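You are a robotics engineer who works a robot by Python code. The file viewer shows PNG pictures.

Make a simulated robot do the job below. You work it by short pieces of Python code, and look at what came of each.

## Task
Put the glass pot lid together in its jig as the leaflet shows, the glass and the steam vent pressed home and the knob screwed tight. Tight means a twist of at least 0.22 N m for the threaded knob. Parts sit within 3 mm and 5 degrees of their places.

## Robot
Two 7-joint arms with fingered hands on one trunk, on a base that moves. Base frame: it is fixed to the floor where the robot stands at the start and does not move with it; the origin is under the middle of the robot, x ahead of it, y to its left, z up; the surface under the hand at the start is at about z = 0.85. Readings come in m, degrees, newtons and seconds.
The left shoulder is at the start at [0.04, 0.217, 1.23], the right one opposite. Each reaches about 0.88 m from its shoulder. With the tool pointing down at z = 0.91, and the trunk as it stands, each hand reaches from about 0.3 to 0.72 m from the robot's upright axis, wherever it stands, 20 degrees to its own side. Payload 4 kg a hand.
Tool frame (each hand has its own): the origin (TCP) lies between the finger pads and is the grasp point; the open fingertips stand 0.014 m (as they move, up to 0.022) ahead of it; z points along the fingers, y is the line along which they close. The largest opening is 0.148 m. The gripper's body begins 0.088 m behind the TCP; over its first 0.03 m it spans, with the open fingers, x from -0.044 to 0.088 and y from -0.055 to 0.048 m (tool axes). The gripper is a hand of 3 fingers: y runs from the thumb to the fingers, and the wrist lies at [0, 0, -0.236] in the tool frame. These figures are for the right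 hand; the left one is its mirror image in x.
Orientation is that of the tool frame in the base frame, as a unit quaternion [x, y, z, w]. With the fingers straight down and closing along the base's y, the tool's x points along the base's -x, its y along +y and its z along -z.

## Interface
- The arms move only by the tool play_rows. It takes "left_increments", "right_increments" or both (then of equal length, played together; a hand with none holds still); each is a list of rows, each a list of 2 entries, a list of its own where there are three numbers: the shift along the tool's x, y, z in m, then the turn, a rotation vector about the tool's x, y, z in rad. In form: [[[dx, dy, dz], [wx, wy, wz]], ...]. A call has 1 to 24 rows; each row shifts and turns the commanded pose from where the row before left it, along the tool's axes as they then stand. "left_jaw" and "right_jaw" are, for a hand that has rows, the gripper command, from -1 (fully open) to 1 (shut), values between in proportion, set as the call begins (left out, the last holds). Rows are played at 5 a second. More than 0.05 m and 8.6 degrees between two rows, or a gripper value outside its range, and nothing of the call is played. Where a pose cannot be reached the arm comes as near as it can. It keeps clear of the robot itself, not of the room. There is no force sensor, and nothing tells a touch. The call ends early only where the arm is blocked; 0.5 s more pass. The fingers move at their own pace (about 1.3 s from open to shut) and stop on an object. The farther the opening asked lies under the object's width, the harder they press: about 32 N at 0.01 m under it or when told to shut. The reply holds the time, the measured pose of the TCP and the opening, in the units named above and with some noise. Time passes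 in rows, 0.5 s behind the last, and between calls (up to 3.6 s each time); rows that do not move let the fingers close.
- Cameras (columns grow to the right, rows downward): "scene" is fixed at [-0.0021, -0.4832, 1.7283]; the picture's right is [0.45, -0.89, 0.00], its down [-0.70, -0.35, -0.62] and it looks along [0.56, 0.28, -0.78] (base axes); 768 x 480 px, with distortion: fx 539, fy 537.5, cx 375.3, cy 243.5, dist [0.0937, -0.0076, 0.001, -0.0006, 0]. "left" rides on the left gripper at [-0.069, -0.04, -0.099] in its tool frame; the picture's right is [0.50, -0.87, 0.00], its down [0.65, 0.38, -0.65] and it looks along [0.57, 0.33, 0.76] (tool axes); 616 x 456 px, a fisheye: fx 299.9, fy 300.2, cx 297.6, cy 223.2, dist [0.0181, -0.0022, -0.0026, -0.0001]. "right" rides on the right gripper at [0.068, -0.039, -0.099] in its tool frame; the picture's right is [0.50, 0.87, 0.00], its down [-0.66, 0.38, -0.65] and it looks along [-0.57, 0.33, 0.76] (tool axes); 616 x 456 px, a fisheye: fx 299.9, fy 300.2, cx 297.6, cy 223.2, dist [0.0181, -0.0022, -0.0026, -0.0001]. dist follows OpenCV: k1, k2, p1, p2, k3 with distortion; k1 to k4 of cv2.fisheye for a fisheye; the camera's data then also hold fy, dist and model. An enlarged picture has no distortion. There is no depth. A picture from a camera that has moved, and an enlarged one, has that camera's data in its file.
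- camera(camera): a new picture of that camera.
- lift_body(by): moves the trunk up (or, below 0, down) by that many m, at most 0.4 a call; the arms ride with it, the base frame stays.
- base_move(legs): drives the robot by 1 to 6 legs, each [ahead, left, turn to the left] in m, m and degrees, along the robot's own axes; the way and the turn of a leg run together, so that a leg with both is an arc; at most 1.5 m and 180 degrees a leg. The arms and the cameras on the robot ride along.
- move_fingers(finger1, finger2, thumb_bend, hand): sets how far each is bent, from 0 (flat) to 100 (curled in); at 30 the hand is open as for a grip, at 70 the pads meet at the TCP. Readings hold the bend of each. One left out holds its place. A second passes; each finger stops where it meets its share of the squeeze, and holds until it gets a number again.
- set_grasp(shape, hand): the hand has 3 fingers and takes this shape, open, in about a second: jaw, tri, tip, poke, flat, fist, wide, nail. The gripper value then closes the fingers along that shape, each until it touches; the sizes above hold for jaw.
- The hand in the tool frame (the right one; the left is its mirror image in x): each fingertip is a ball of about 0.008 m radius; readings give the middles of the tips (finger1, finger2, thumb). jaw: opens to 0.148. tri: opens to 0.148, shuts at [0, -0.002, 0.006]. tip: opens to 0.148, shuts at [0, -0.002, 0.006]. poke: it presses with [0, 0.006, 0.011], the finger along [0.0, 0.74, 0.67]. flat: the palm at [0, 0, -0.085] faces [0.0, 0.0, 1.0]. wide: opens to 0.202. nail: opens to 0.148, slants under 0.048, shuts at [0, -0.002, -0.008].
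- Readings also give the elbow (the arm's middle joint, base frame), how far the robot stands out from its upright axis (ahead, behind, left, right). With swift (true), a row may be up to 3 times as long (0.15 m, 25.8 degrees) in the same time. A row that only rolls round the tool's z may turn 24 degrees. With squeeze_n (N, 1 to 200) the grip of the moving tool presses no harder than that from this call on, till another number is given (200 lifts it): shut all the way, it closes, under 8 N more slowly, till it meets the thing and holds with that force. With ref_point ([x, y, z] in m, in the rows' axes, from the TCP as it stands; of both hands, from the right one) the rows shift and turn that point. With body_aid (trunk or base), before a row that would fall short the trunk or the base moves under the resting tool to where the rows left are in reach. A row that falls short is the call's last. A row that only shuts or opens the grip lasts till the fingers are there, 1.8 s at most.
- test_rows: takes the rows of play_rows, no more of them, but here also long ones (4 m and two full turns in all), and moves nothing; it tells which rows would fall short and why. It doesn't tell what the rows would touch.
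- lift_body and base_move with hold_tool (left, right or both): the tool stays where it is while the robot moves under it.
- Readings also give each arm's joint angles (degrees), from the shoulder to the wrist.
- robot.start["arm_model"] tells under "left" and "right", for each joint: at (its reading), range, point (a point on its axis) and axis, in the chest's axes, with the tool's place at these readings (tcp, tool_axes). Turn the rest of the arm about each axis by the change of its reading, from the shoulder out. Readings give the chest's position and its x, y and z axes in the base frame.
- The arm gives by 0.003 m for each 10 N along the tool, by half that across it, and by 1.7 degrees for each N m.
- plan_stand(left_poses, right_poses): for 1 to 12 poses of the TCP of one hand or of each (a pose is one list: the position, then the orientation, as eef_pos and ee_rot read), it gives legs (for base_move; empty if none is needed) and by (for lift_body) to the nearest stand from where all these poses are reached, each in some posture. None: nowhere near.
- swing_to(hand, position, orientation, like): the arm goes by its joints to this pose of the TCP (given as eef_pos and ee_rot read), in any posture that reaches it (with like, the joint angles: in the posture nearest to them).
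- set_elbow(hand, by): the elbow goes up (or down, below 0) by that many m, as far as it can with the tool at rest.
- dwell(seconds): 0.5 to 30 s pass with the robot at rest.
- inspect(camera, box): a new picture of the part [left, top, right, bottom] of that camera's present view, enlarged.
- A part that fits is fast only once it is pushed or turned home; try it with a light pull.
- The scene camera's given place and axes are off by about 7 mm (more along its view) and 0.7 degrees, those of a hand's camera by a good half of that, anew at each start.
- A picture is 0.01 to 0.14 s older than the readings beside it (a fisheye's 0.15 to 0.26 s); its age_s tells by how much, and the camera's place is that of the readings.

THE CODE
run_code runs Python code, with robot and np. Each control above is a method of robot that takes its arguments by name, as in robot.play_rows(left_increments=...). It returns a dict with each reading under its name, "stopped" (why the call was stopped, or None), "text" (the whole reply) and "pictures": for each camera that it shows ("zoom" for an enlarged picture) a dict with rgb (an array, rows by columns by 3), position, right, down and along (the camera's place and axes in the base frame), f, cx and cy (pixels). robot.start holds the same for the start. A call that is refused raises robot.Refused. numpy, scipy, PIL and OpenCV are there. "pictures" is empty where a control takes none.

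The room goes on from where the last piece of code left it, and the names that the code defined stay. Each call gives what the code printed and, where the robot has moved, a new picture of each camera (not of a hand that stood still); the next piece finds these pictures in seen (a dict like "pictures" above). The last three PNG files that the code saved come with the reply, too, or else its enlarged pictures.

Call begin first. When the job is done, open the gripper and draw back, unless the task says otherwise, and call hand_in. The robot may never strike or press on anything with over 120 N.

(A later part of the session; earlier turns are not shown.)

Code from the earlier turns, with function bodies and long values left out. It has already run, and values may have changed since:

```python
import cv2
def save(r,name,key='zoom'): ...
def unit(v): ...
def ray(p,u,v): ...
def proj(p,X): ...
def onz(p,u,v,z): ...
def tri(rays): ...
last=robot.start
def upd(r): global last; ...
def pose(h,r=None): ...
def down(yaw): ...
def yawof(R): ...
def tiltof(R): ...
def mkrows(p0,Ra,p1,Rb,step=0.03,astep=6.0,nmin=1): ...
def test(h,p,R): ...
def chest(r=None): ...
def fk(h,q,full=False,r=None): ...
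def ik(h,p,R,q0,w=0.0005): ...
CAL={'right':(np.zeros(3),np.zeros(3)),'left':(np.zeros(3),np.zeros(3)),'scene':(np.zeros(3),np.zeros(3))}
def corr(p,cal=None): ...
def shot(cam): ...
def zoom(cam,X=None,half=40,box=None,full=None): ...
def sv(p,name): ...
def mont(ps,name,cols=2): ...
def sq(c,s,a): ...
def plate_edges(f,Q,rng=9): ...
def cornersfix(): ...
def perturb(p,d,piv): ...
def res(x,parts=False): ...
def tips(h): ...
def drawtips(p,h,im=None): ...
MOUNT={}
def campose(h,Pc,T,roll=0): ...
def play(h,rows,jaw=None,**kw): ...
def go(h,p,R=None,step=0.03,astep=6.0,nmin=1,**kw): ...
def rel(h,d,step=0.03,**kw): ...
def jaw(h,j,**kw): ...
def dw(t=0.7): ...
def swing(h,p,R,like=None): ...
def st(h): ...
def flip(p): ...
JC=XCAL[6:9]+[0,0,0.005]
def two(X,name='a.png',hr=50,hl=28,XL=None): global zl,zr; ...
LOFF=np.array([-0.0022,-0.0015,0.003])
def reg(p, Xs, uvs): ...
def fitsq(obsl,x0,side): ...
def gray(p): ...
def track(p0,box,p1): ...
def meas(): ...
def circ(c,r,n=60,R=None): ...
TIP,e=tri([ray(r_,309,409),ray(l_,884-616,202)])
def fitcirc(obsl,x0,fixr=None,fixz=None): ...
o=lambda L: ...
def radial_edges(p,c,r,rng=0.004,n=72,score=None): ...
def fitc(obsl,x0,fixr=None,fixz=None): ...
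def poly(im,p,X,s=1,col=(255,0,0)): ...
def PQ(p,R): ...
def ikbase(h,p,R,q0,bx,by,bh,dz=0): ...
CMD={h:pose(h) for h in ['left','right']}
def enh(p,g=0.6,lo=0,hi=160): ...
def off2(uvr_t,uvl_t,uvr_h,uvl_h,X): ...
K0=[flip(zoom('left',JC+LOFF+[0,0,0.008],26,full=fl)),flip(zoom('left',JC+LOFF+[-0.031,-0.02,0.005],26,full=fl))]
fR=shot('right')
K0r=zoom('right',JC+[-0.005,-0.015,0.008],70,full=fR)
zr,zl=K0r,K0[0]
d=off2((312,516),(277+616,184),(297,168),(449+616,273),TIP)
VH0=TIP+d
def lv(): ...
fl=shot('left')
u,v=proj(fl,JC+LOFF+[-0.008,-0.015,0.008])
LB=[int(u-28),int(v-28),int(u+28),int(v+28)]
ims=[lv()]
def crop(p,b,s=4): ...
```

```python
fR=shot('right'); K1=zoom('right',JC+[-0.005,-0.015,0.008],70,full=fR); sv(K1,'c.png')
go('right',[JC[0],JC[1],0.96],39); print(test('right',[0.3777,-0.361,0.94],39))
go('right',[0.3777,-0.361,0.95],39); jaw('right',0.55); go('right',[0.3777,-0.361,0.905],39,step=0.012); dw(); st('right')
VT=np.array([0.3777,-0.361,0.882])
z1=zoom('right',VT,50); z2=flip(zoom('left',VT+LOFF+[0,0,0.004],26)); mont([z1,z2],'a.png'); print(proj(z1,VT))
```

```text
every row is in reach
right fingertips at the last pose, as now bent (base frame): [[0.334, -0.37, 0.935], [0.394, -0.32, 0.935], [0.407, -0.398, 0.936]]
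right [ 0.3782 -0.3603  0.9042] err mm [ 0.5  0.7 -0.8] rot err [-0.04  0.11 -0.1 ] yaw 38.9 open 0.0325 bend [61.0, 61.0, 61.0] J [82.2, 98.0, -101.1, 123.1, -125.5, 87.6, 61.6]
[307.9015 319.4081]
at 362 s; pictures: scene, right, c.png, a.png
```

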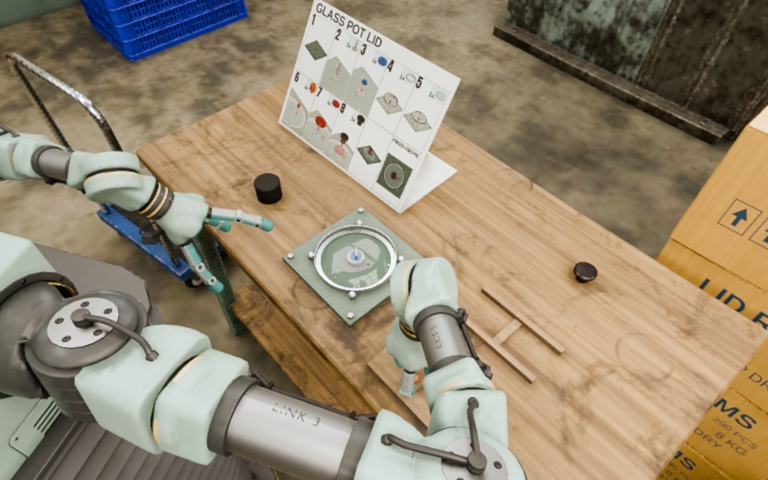

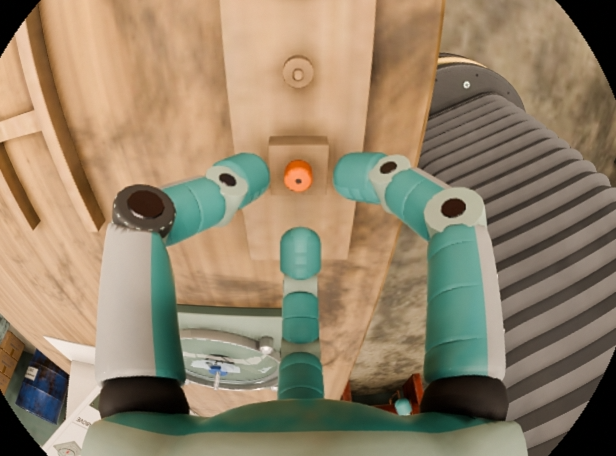

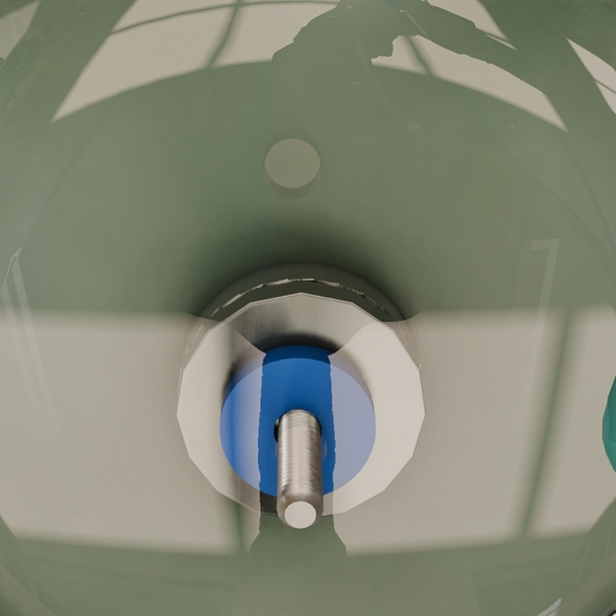

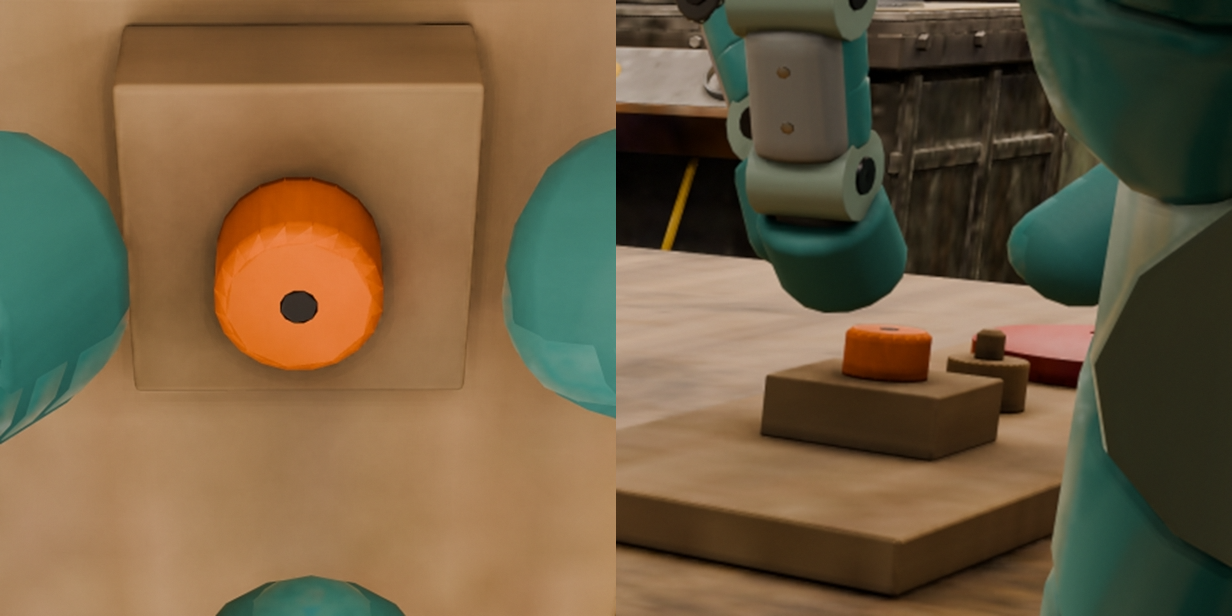

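```python
for z in [0.881,0.882,0.883]: print(onz(z1,299,307,z),np.linalg.norm(onz(z1,214,290,z-0.0015)-onz(z1,384,290,z-0.0015)))
V_=onz(z1,299,307,0.882)
for h in [0.008,0.009,0.010]: print(h,proj(z1,circ(V_-[0,0,h],0.007))[:,1].min(),'obs 178')
print(z1['position']-pose('right')[0],down(39).apply(MOUNT['right'][0])+MOUNT['right'][1].apply(CAL['right'][0])@down(39).as_matrix().T)
go('right',[0.3785,-0.3615,0.889],39,step=0.004); dw(); st('right')
z1=zoom('right',VT,50); z2=flip(zoom('left',VT+LOFF+[0,0,0.004],26)); mont([z1,z2],'a.png'); print(onz(z1,308,308,0.882))
```

```text
[ 0.3782 -0.3618  0.881 ] 0.014269067475875143
[ 0.3779 -0.3624  0.882 ] 0.014157460160040587
[ 0.3777 -0.363   0.883 ] 0.01404585284420603
0.008 183.67202545739485 obs 178
0.009 177.8412459754266 obs 178
0.01 172.06941665101493 obs 178
[-0.0284 -0.0771  0.1032] [-0.0267 -0.076   0.104 ]
right [ 0.3795 -0.3609  0.8882] err mm [ 1.   0.6 -0.8] rot err [-0.04  0.11 -0.1 ] yaw 38.9 open 0.0325 bend [61.0, 61.0, 61.0] J [80.9, 96.9, -102.8, 122.0, -125.6, 84.1, 63.5]
[ 0.3775 -0.3613  0.882 ]
at 364 s; pictures: scene, right, a.png
```

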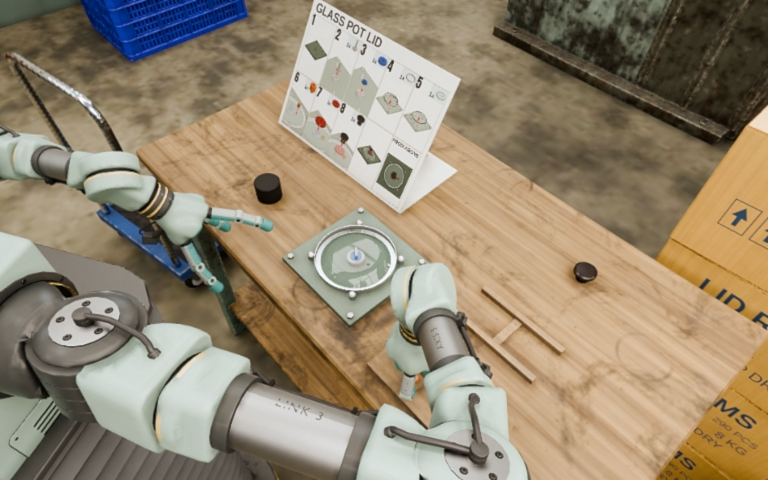

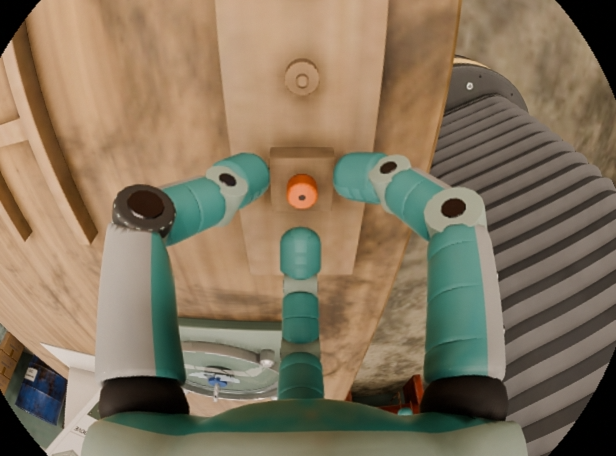

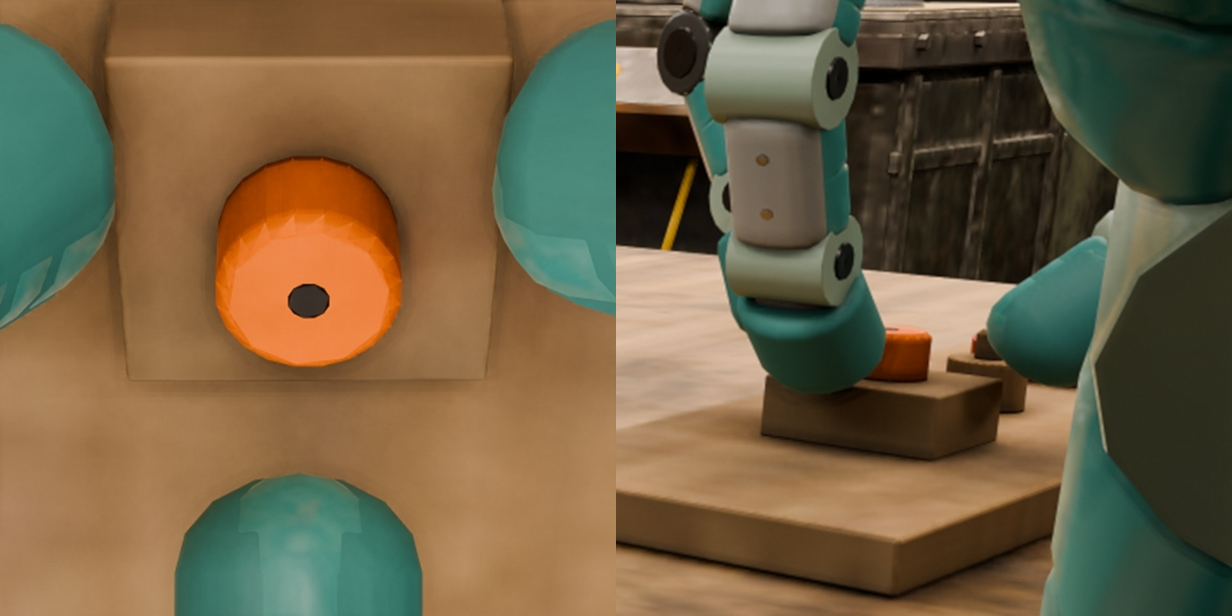

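```python
def tcp_from_cam(p,h='right'):
    R=CMD[h][1]; return p['position']-R.apply(MOUNT[h][0]+MOUNT[h][1].apply(CAL[h][0]))
def inhand(p,uv,dz,h='right'):
    # point seen at uv that lies dz above the TCP: its offset from the TCP (base axes)
    t=tcp_from_cam(p,h); return onz(p,*uv,t[2]+dz)-t
print(tcp_from_cam(z1)); d=inhand(z1,(308.5,301),-0.0062); print(d)
rel('right',[d[0],d[1],0]); dw(); st('right')
z1=zoom('right',VT,50)
jaw('right',1.0,squeeze_n=7); dw(1); st('right'); print(last['right_fingertips'])
z2=zoom('right',VT,50); z3=flip(zoom('left',VT+LOFF+[0,0,0.004],26)); mont([z1,z2,z3],'a.png',3)
```

```text
[ 0.3773 -0.3618  0.8894]
[-0.0004 -0.0009 -0.0062]
right [ 0.3783 -0.3614  0.8893] err mm [0.2 1.  0.3] rot err [-0.04  0.11 -0.1 ] yaw 38.9 open 0.0325 bend [61.0, 61.0, 61.0] J [80.9, 97.0, -102.9, 122.0, -125.5, 84.0, 63.3]
right [ 0.3761 -0.3618  0.8898] err mm [-2.   0.6  0.8] rot err [-0.04  0.11 -0.1 ] yaw 38.9 open 0.0106 bend [70.0, 70.0, 67.0] J [80.9, 97.1, -102.7, 122.0, -125.5, 84.2, 63.2]
[[0.0089, 0.0055, 0.0046], [-0.0089, 0.0054, 0.0053], [-0.0003, -0.0116, 0.0046]]
at 369 s; pictures: scene, right, a.png
```

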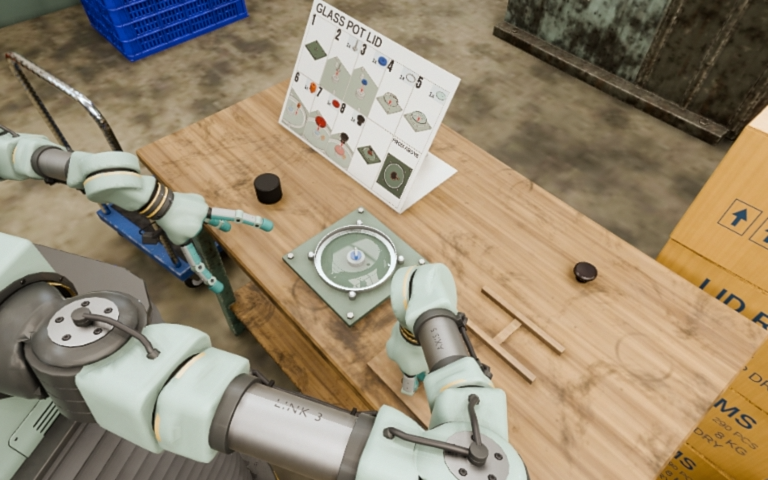

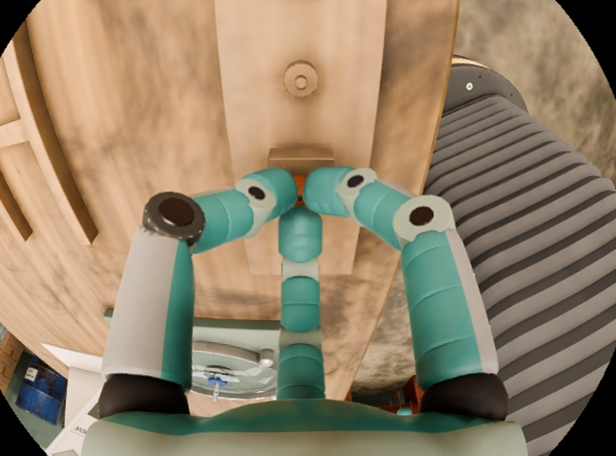

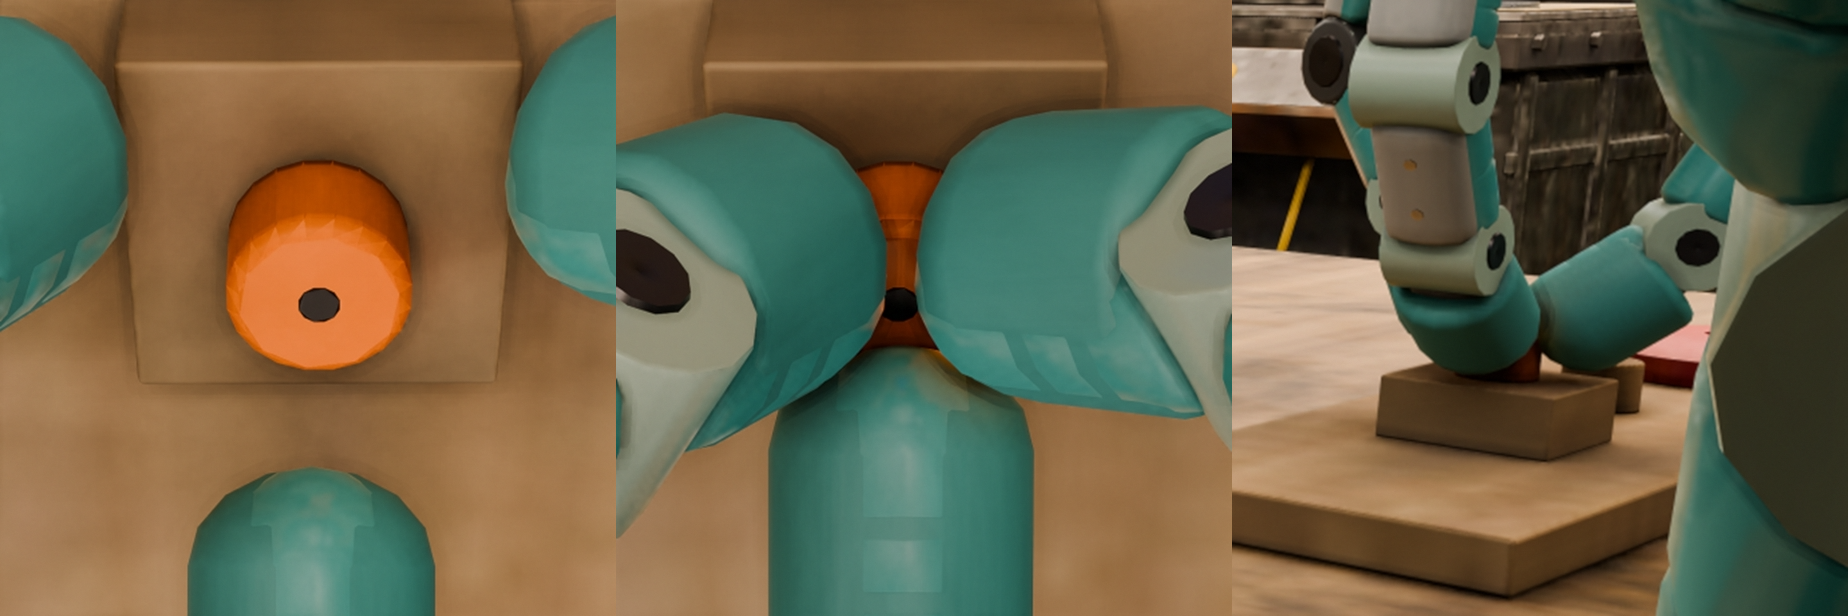

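```python
jaw('right',0.72); st('right')
rel('right',[0,0,-0.0035],step=0.0012); dw(); st('right'); print(last['right_fingertips'])
z1=zoom('right',VT,50); z3=flip(zoom('left',VT+LOFF+[0,0,0.004],26)); mont([z1,z3],'a.png'); print(tcp_from_cam(z1))
```

```text
right [ 0.3778 -0.3609  0.8895] err mm [-0.3  1.5  0.5] rot err [-0.04  0.11 -0.1 ] yaw 38.9 open 0.0217 bend [65.0, 65.0, 64.0] J [80.9, 97.0, -102.9, 122.0, -125.5, 84.0, 63.3]
right [ 0.3779 -0.3616  0.8873] err mm [-0.2  0.8  1.8] rot err [-0.18  0.18 -0.1 ] yaw 38.9 open 0.0211 bend [65.0, 65.0, 64.0] J [80.6, 96.8, -103.1, 121.6, -125.5, 83.6, 63.5]
[[0.015, 0.0088, 0.0059], [-0.0155, 0.0097, 0.0061], [-0.0001, -0.0179, 0.0065]]
[ 0.3772 -0.3625  0.8868]
at 373 s; pictures: scene, right, a.png
```

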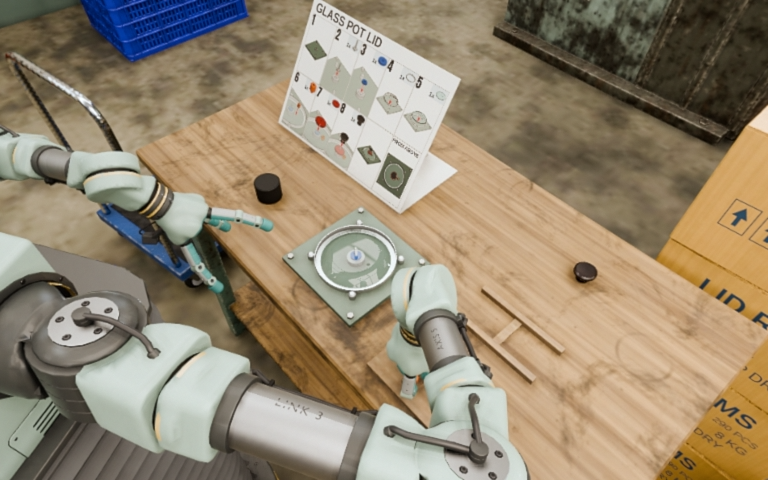

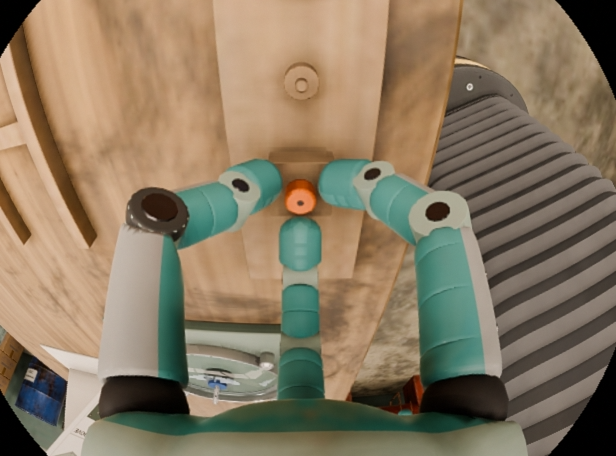

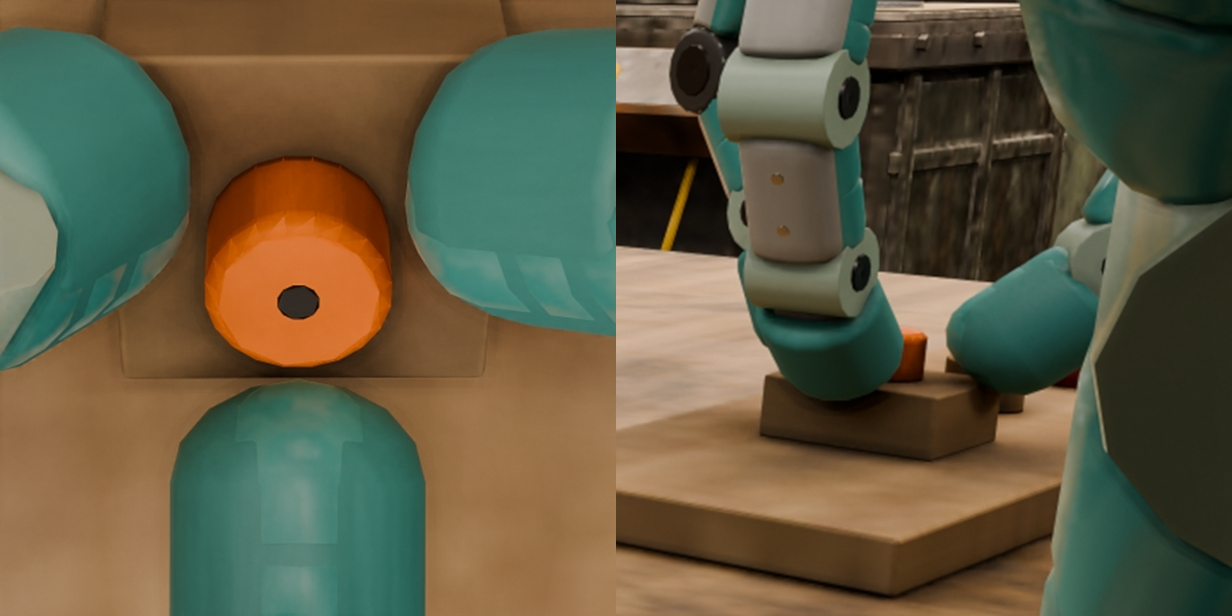

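```python
jaw('right',1.0,squeeze_n=7); dw(1); st('right'); print(last['right_fingertips'])
z1=zoom('right',VT,50); z3=flip(zoom('left',VT+LOFF+[0,0,0.004],26)); mont([z1,z3],'a.png'); print(tcp_from_cam(z1))
```

```text
right [ 0.3798 -0.3608  0.8865] err mm [1.7 1.6 1. ] rot err [ 0.04 -0.11 -0.1 ] yaw 38.9 open 0.0123 bend [68.0, 66.0, 67.0] J [80.6, 96.8, -103.1, 121.6, -125.3, 83.2, 63.5]
[[0.0109, 0.006, 0.0053], [-0.0124, 0.0068, 0.0064], [0.0001, -0.012, 0.0048]]
[ 0.3782 -0.3604  0.8858]
at 376 s; pictures: scene, right, a.png
```

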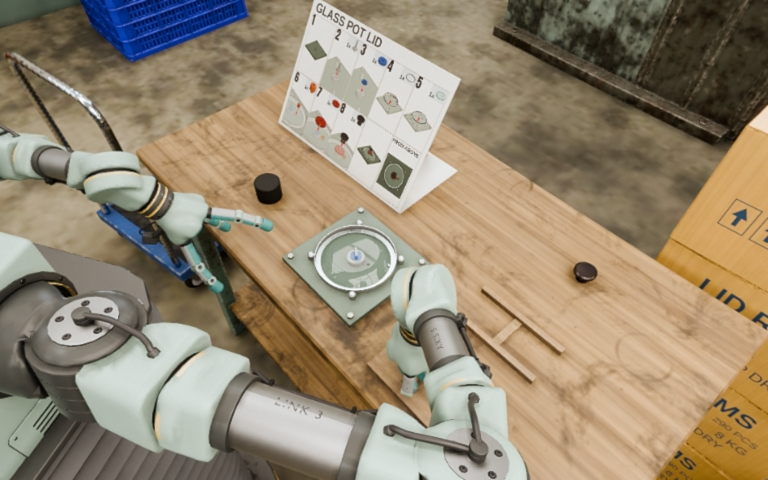

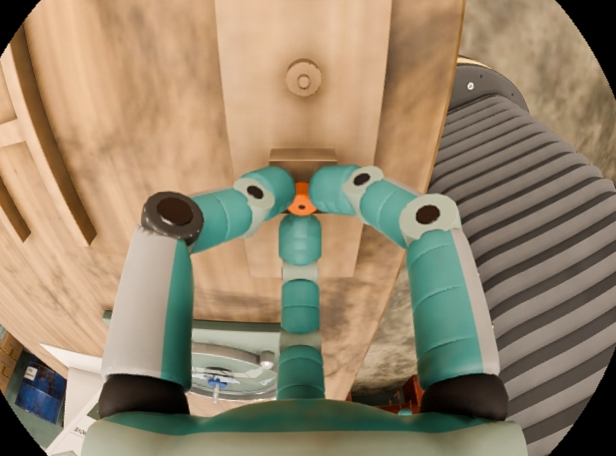

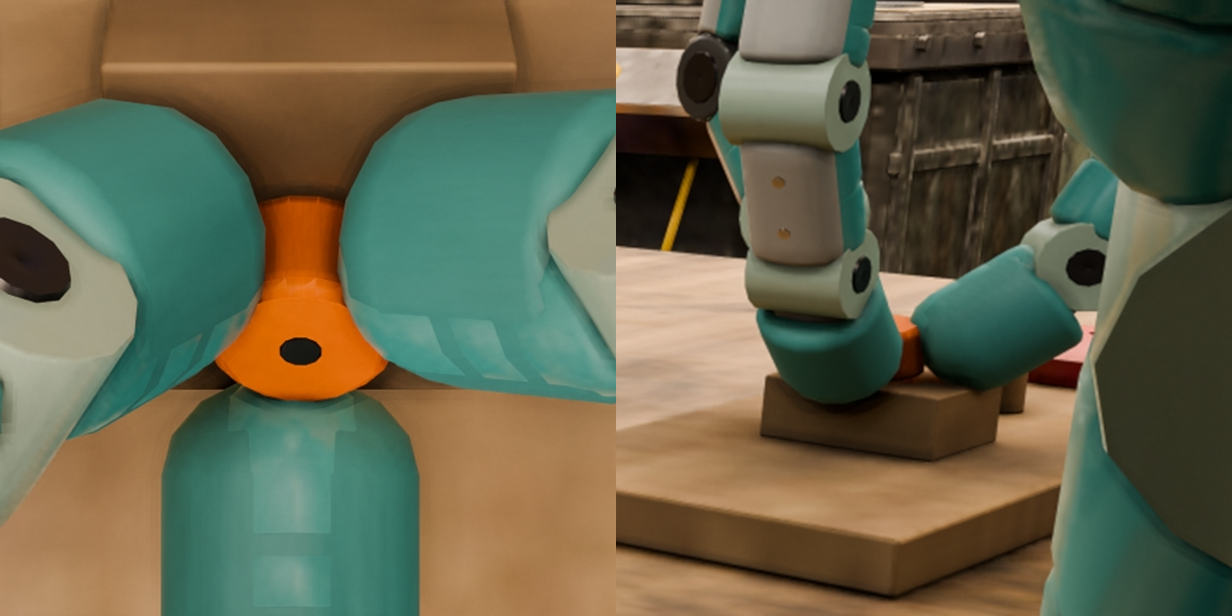

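```python
jaw('right',0.74); rel('right',[0,0,0.0022],step=0.001); dw(); st('right'); print(last['right_fingertips'])
z1=zoom('right',VT,50); z3=flip(zoom('left',VT+LOFF+[0,0,0.004],26)); mont([z1,z3],'a.png'); print(tcp_from_cam(z1))
```

```text
right [ 0.3781 -0.3617  0.8869] err mm [-0.   0.7 -0.8] rot err [-0.11 -0.04 -0.1 ] yaw 38.9 open 0.0198 bend [65.0, 65.0, 64.0] J [80.6, 97.0, -102.9, 121.9, -125.5, 83.7, 63.5]
[[0.0151, 0.0085, 0.0058], [-0.0153, 0.0089, 0.0054], [0.0005, -0.0172, 0.0045]]
[ 0.3785 -0.3623  0.8878]
at 379 s; pictures: scene, right, a.png
```

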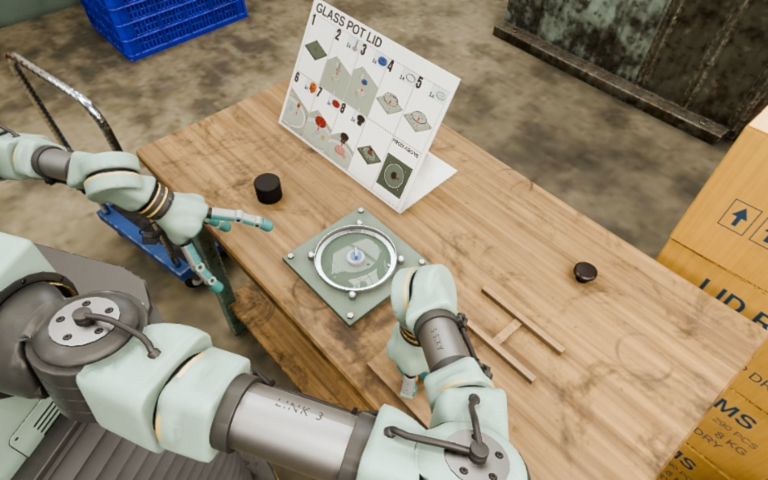

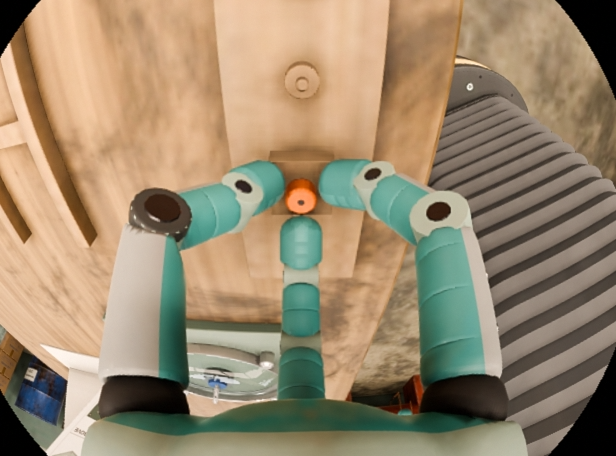

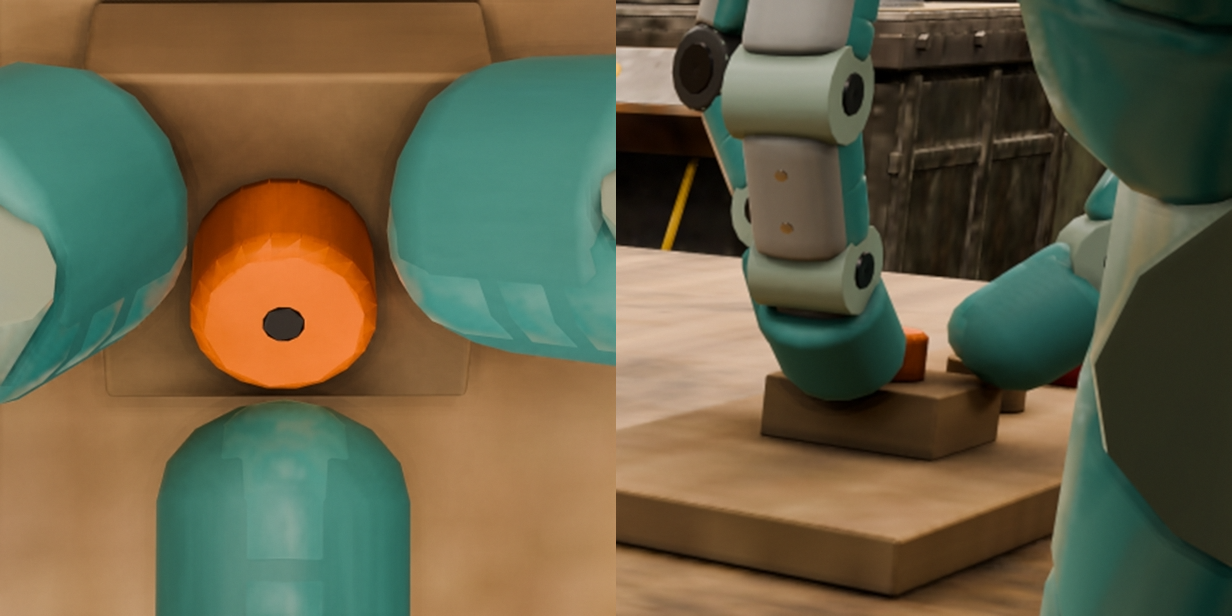

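```python
d=inhand(z1,(283.5,324),-0.0055); print(d)
jaw('right',1.0,squeeze_n=6); dw(1); st('right'); print(last['right_fingertips'])
z1=zoom('right',VT,50); z3=flip(zoom('left',VT+LOFF+[0,0,0.004],26)); mont([z1,z3],'a.png'); print(tcp_from_cam(z1))
```

```text
[ 0.0011  0.0012 -0.0055]
right [ 0.3782 -0.3618  0.887 ] err mm [ 0.1  0.6 -0.7] rot err [-0.11 -0.04 -0.1 ] yaw 38.9 open 0.0113 bend [68.0, 68.0, 67.0] J [80.6, 97.0, -102.9, 121.8, -125.5, 83.7, 63.4]
[[0.0109, 0.0058, 0.005], [-0.0097, 0.0064, 0.0045], [0.0002, -0.0123, 0.0053]]
[ 0.3786 -0.3624  0.888 ]
at 383 s; pictures: scene, right, a.png
```

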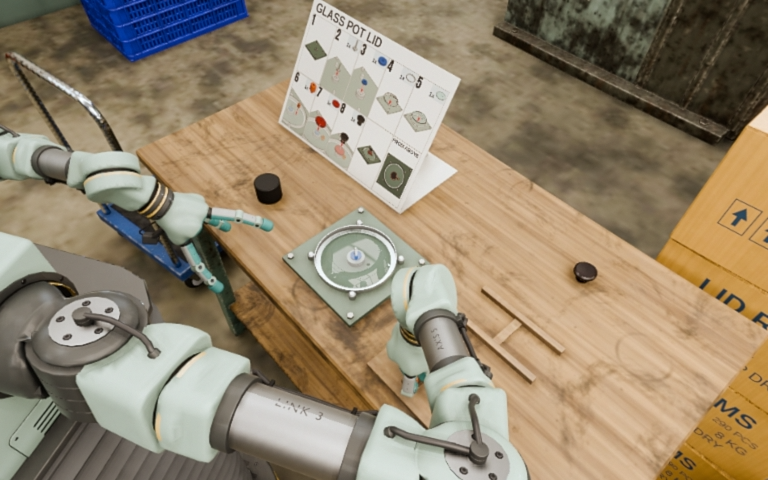

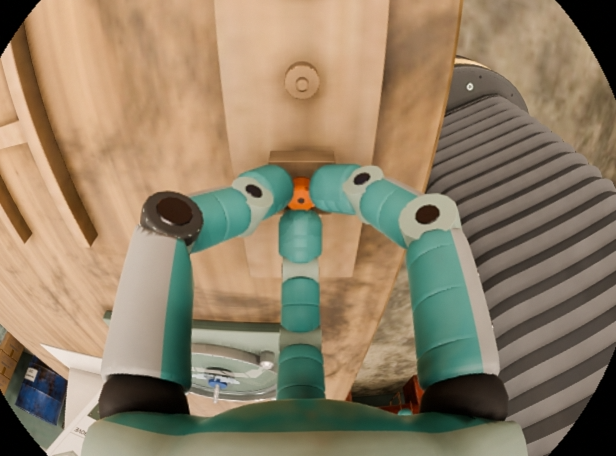

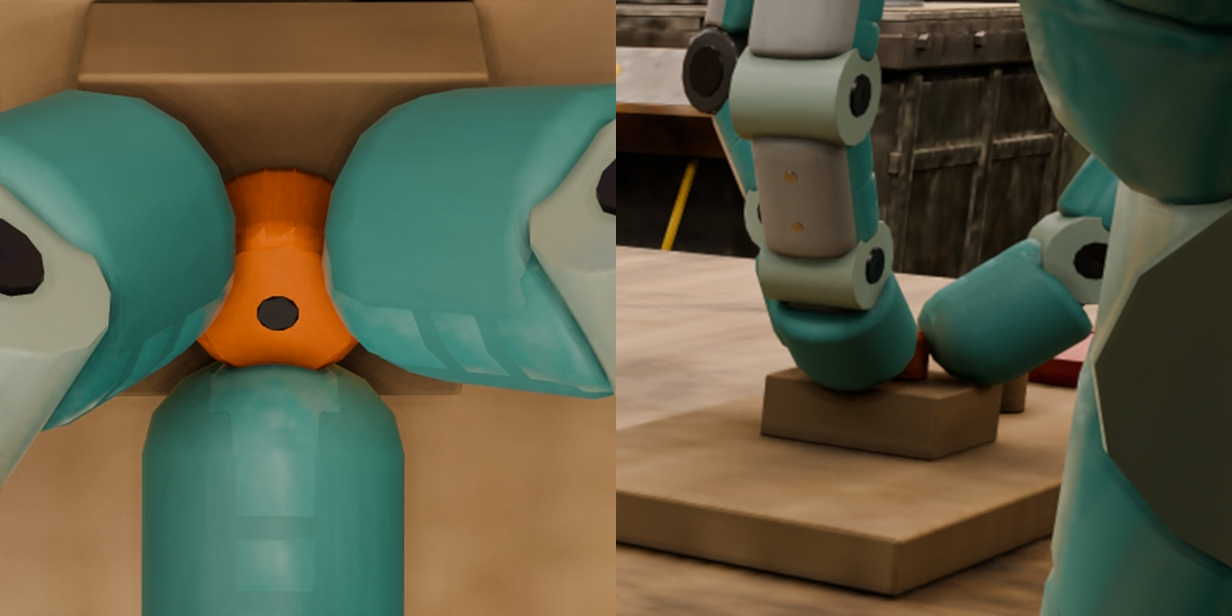

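```python
rel('right',[0,0,0.003],step=0.001); dw(); st('right'); print(last['right_fingertips'])
z1=zoom('right',VT,50); z3=flip(zoom('left',VT+LOFF+[0,0,0.004],26)); mont([z1,z3],'a.png')
if last['right_opening']>0.009:
    rel('right',[0,0,0.014],step=0.002); dw(); st('right'); print(last['right_fingertips'])
    z1=zoom('right',VT+[0,0,0.01],50); z3=flip(zoom('left',VT+LOFF+[0,0,0.004],26)); mont([z1,z3],'b.png')
```

```text
right [ 0.3783 -0.361   0.8901] err mm [ 0.2  1.4 -0.6] rot err [-0.11 -0.04 -0.1 ] yaw 38.9 open 0.0114 bend [68.0, 68.0, 67.0] J [80.7, 97.1, -102.4, 121.9, -125.4, 84.3, 63.1]
[[0.0103, 0.0072, 0.0051], [-0.0105, 0.0055, 0.0054], [-0.0003, -0.0121, 0.0053]]
right [ 0.3781 -0.3627  0.904 ] err mm [-0.  -0.3 -0.7] rot err [-0.11 -0.04 -0.1 ] yaw 38.9 open 0.0114 bend [68.0, 68.0, 67.0] J [81.3, 98.0, -100.1, 122.7, -125.2, 87.5, 61.3]
[[0.0102, 0.0058, 0.0052], [-0.0096, 0.0062, 0.0048], [-0.0003, -0.0121, 0.0053]]
at 387 s; pictures: scene, right, a.png, b.png
```

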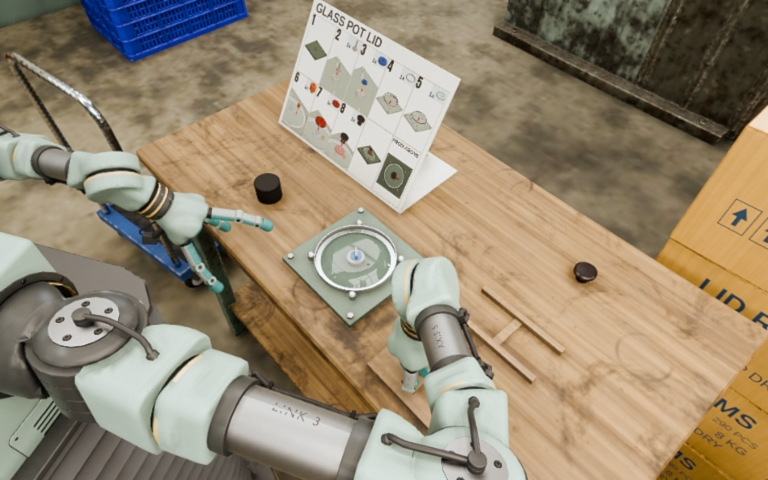

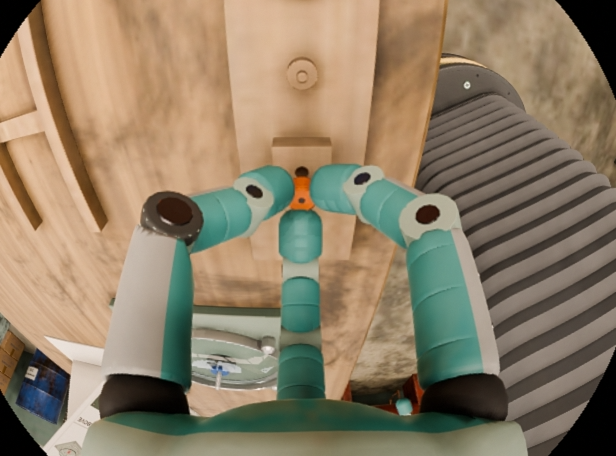

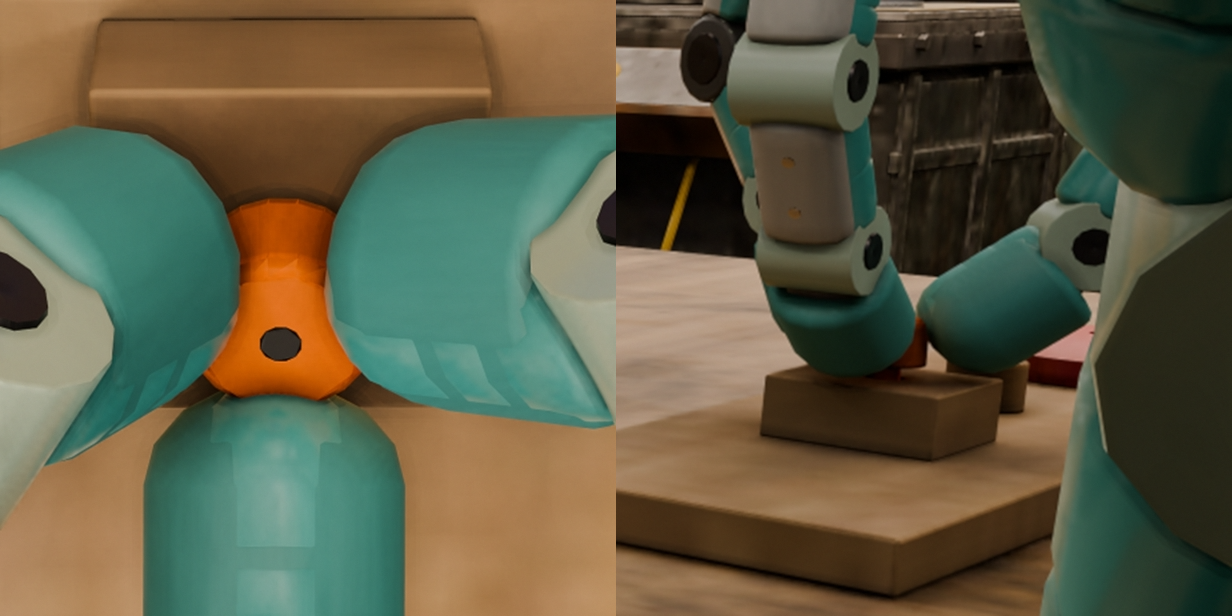

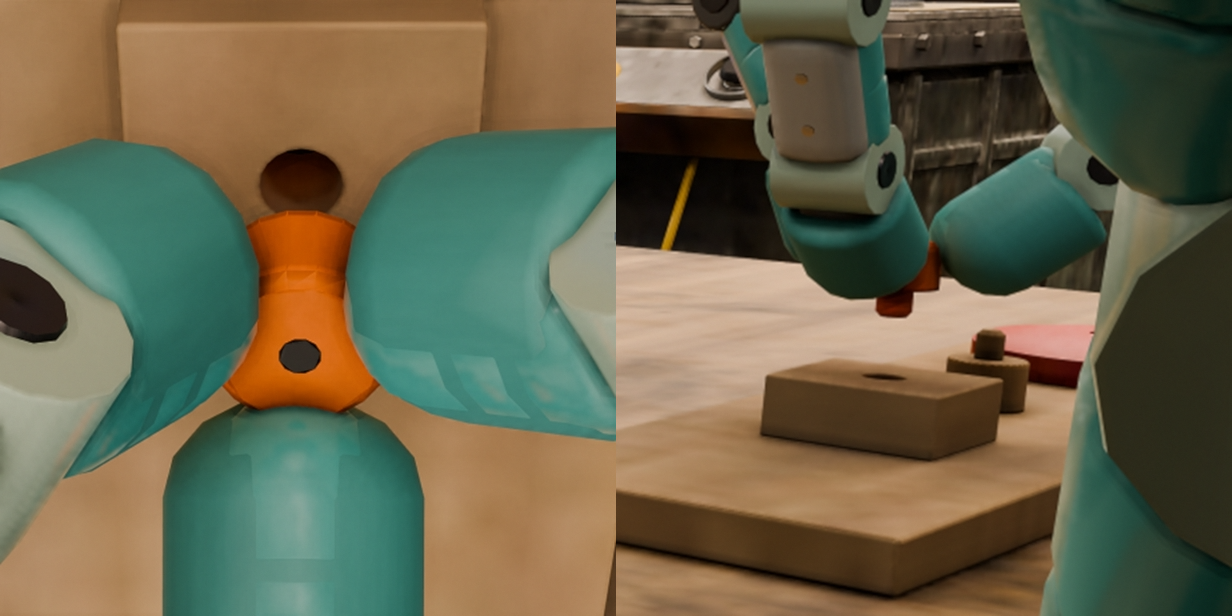

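```python
rel('right',[0,0,0.03],step=0.008)
go('right',[VH0[0],VH0[1],0.937],5,step=0.012,astep=4); go('right',[VH0[0],VH0[1],0.912],5,step=0.005); dw(); st('right'); print(last['right_fingertips'])
two(VH0+[0,0,0.006],hr=45,hl=26); print(proj(zr,VH0),proj(zl,VH0))
```

```text
right [ 0.5466 -0.1865  0.911 ] err mm [-0.1  0.2 -1. ] rot err [ 0.1   0.35 -0.19] yaw 4.8 open 0.0001 bend [70.0, 70.0, 70.0] J [77.0, 59.7, -87.5, 102.7, -128.9, 99.7, 107.5]
[[0.0059, 0.0043, 0.0057], [-0.0053, 0.0045, 0.0072], [-0.0001, -0.0059, 0.007]]
[307.1161 275.5556] [285.3283 365.5865]
at 395 s; pictures: scene, right, a.png
```

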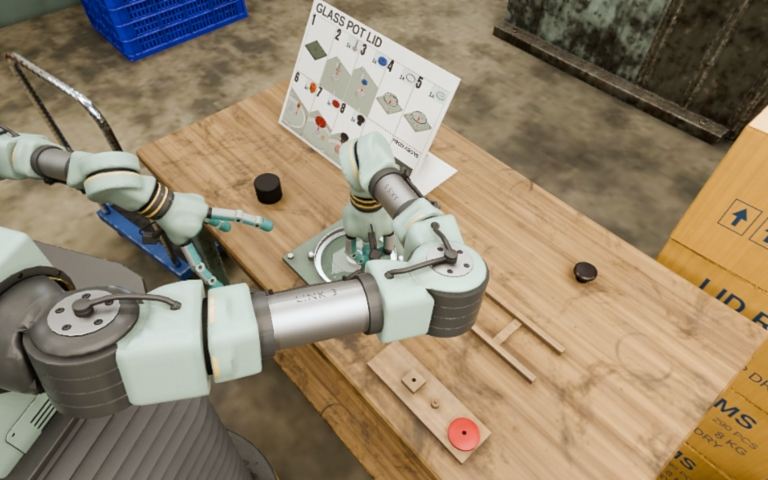

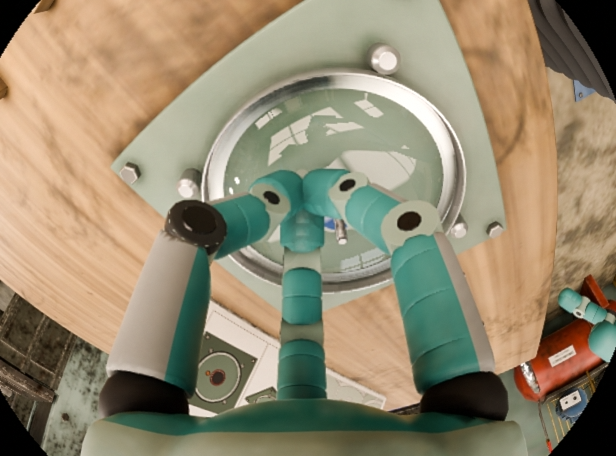

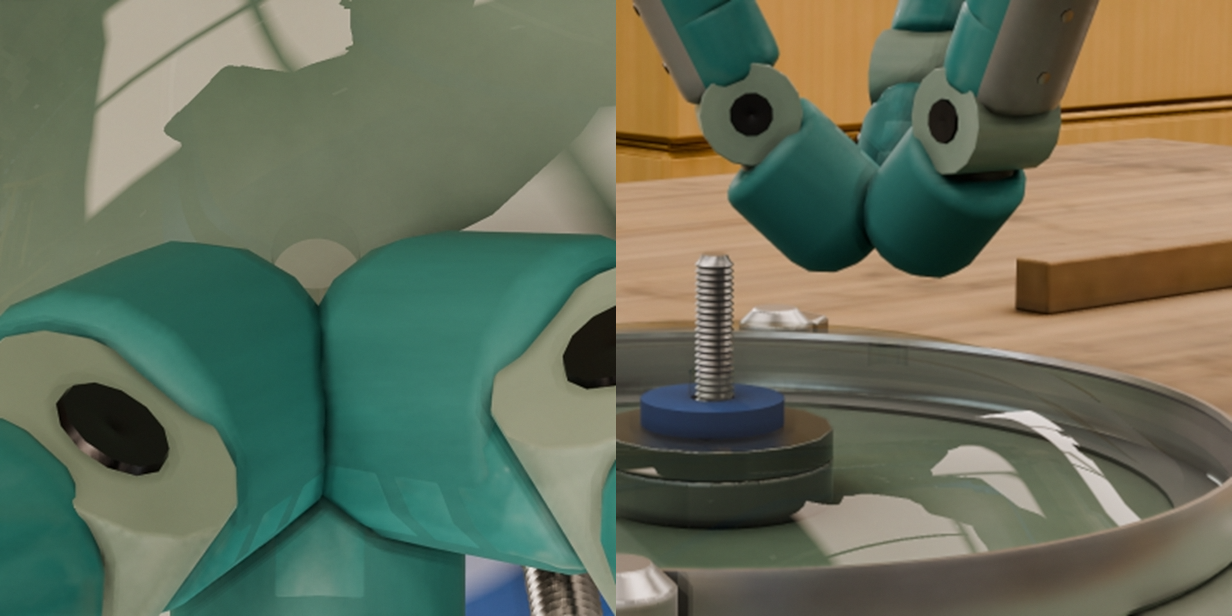

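```python
go('right',[VH0[0],VH0[1],0.98],5); jaw('right',-1); go('right',[0.45,-0.29,1.08],5); dw()
def findorange(p):
    hsv=cv2.cvtColor(p['rgb'],cv2.COLOR_RGB2HSV); m=((hsv[...,0]>4)&(hsv[...,0]<14)&(hsv[...,1]>150)&(hsv[...,2]>150)).astype(np.uint8)
    n,l,s,c=cv2.connectedComponentsWithStats(m); return [(c[i].round(1),s[i,4]) for i in range(1,n) if s[i,4]>6]
for cam in ['scene','right','left']:
    f=shot(cam); print(cam,findorange(f)[:12])
```

```text
scene [(array([312.7,  87.4]), np.int32(32)), (array([335.6, 103.2]), np.int32(12)), (array([320.5, 121.4]), np.int32(44)), (array([371.8, 318.9]), np.int32(16)), (array([454.9, 430.7]), np.int32(74))]
right [(array([327.5, 107.3]), np.int32(48)), (array([331. , 110.9]), np.int32(8)), (array([553.7, 348.9]), np.int32(289)), (array([572.5, 355. ]), np.int32(8)), (array([339.1, 359.4]), np.int32(27)), (array([534.7, 370.4]), np.int32(258)), (array([322.4, 380.2]), np.int32(10)), (array([342.4, 389. ]), np.int32(21)), (array([535.8, 430.2]), np.int32(17))]
left [(array([575.4, 234.3]), np.int32(213)), (array([607.5, 266.7]), np.int32(98)), (array([559.2, 272.6]), np.int32(61))]
at 401 s; pictures: scene, right
```

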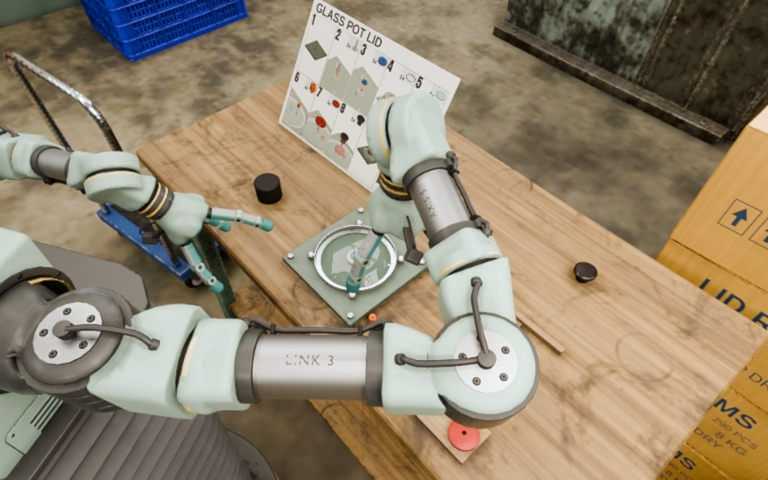

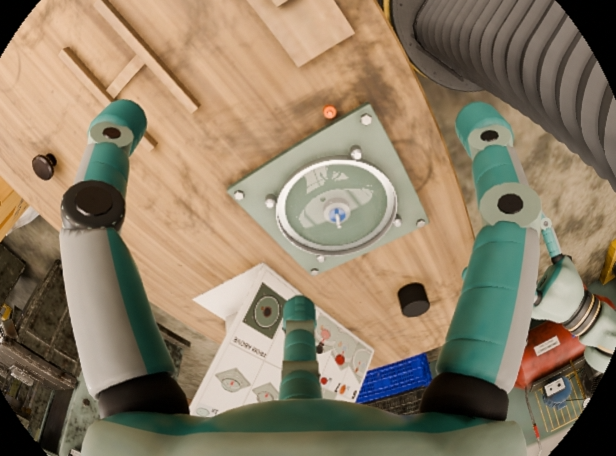

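```python
f=shot('right'); s_=shot('scene')
X,e=tri([ray(f,330,112),ray(s_,372,317)]); print(X,e,onz(f,330,112,0.857))
VX=onz(f,330,112,0.857)
go('right',[VX[0],VX[1],0.95],5); dw(); W1=zoom('right',VX,36)
go('right',[VX[0],VX[1],0.95],95); dw(); W2=zoom('right',VX,36)
mont([W1,W2],'a.png')
go('right',[VX[0],VX[1],0.95],185); dw(); W3=zoom('right',VX,36)
mont([W3,flip(zoom('left',VX+LOFF,26))],'b.png')
```

```text
[ 0.458  -0.2425  0.8605] [0.001, 0.001] [ 0.4589 -0.2404  0.857 ]
at 411 s; pictures: scene, right, a.png, b.png
```

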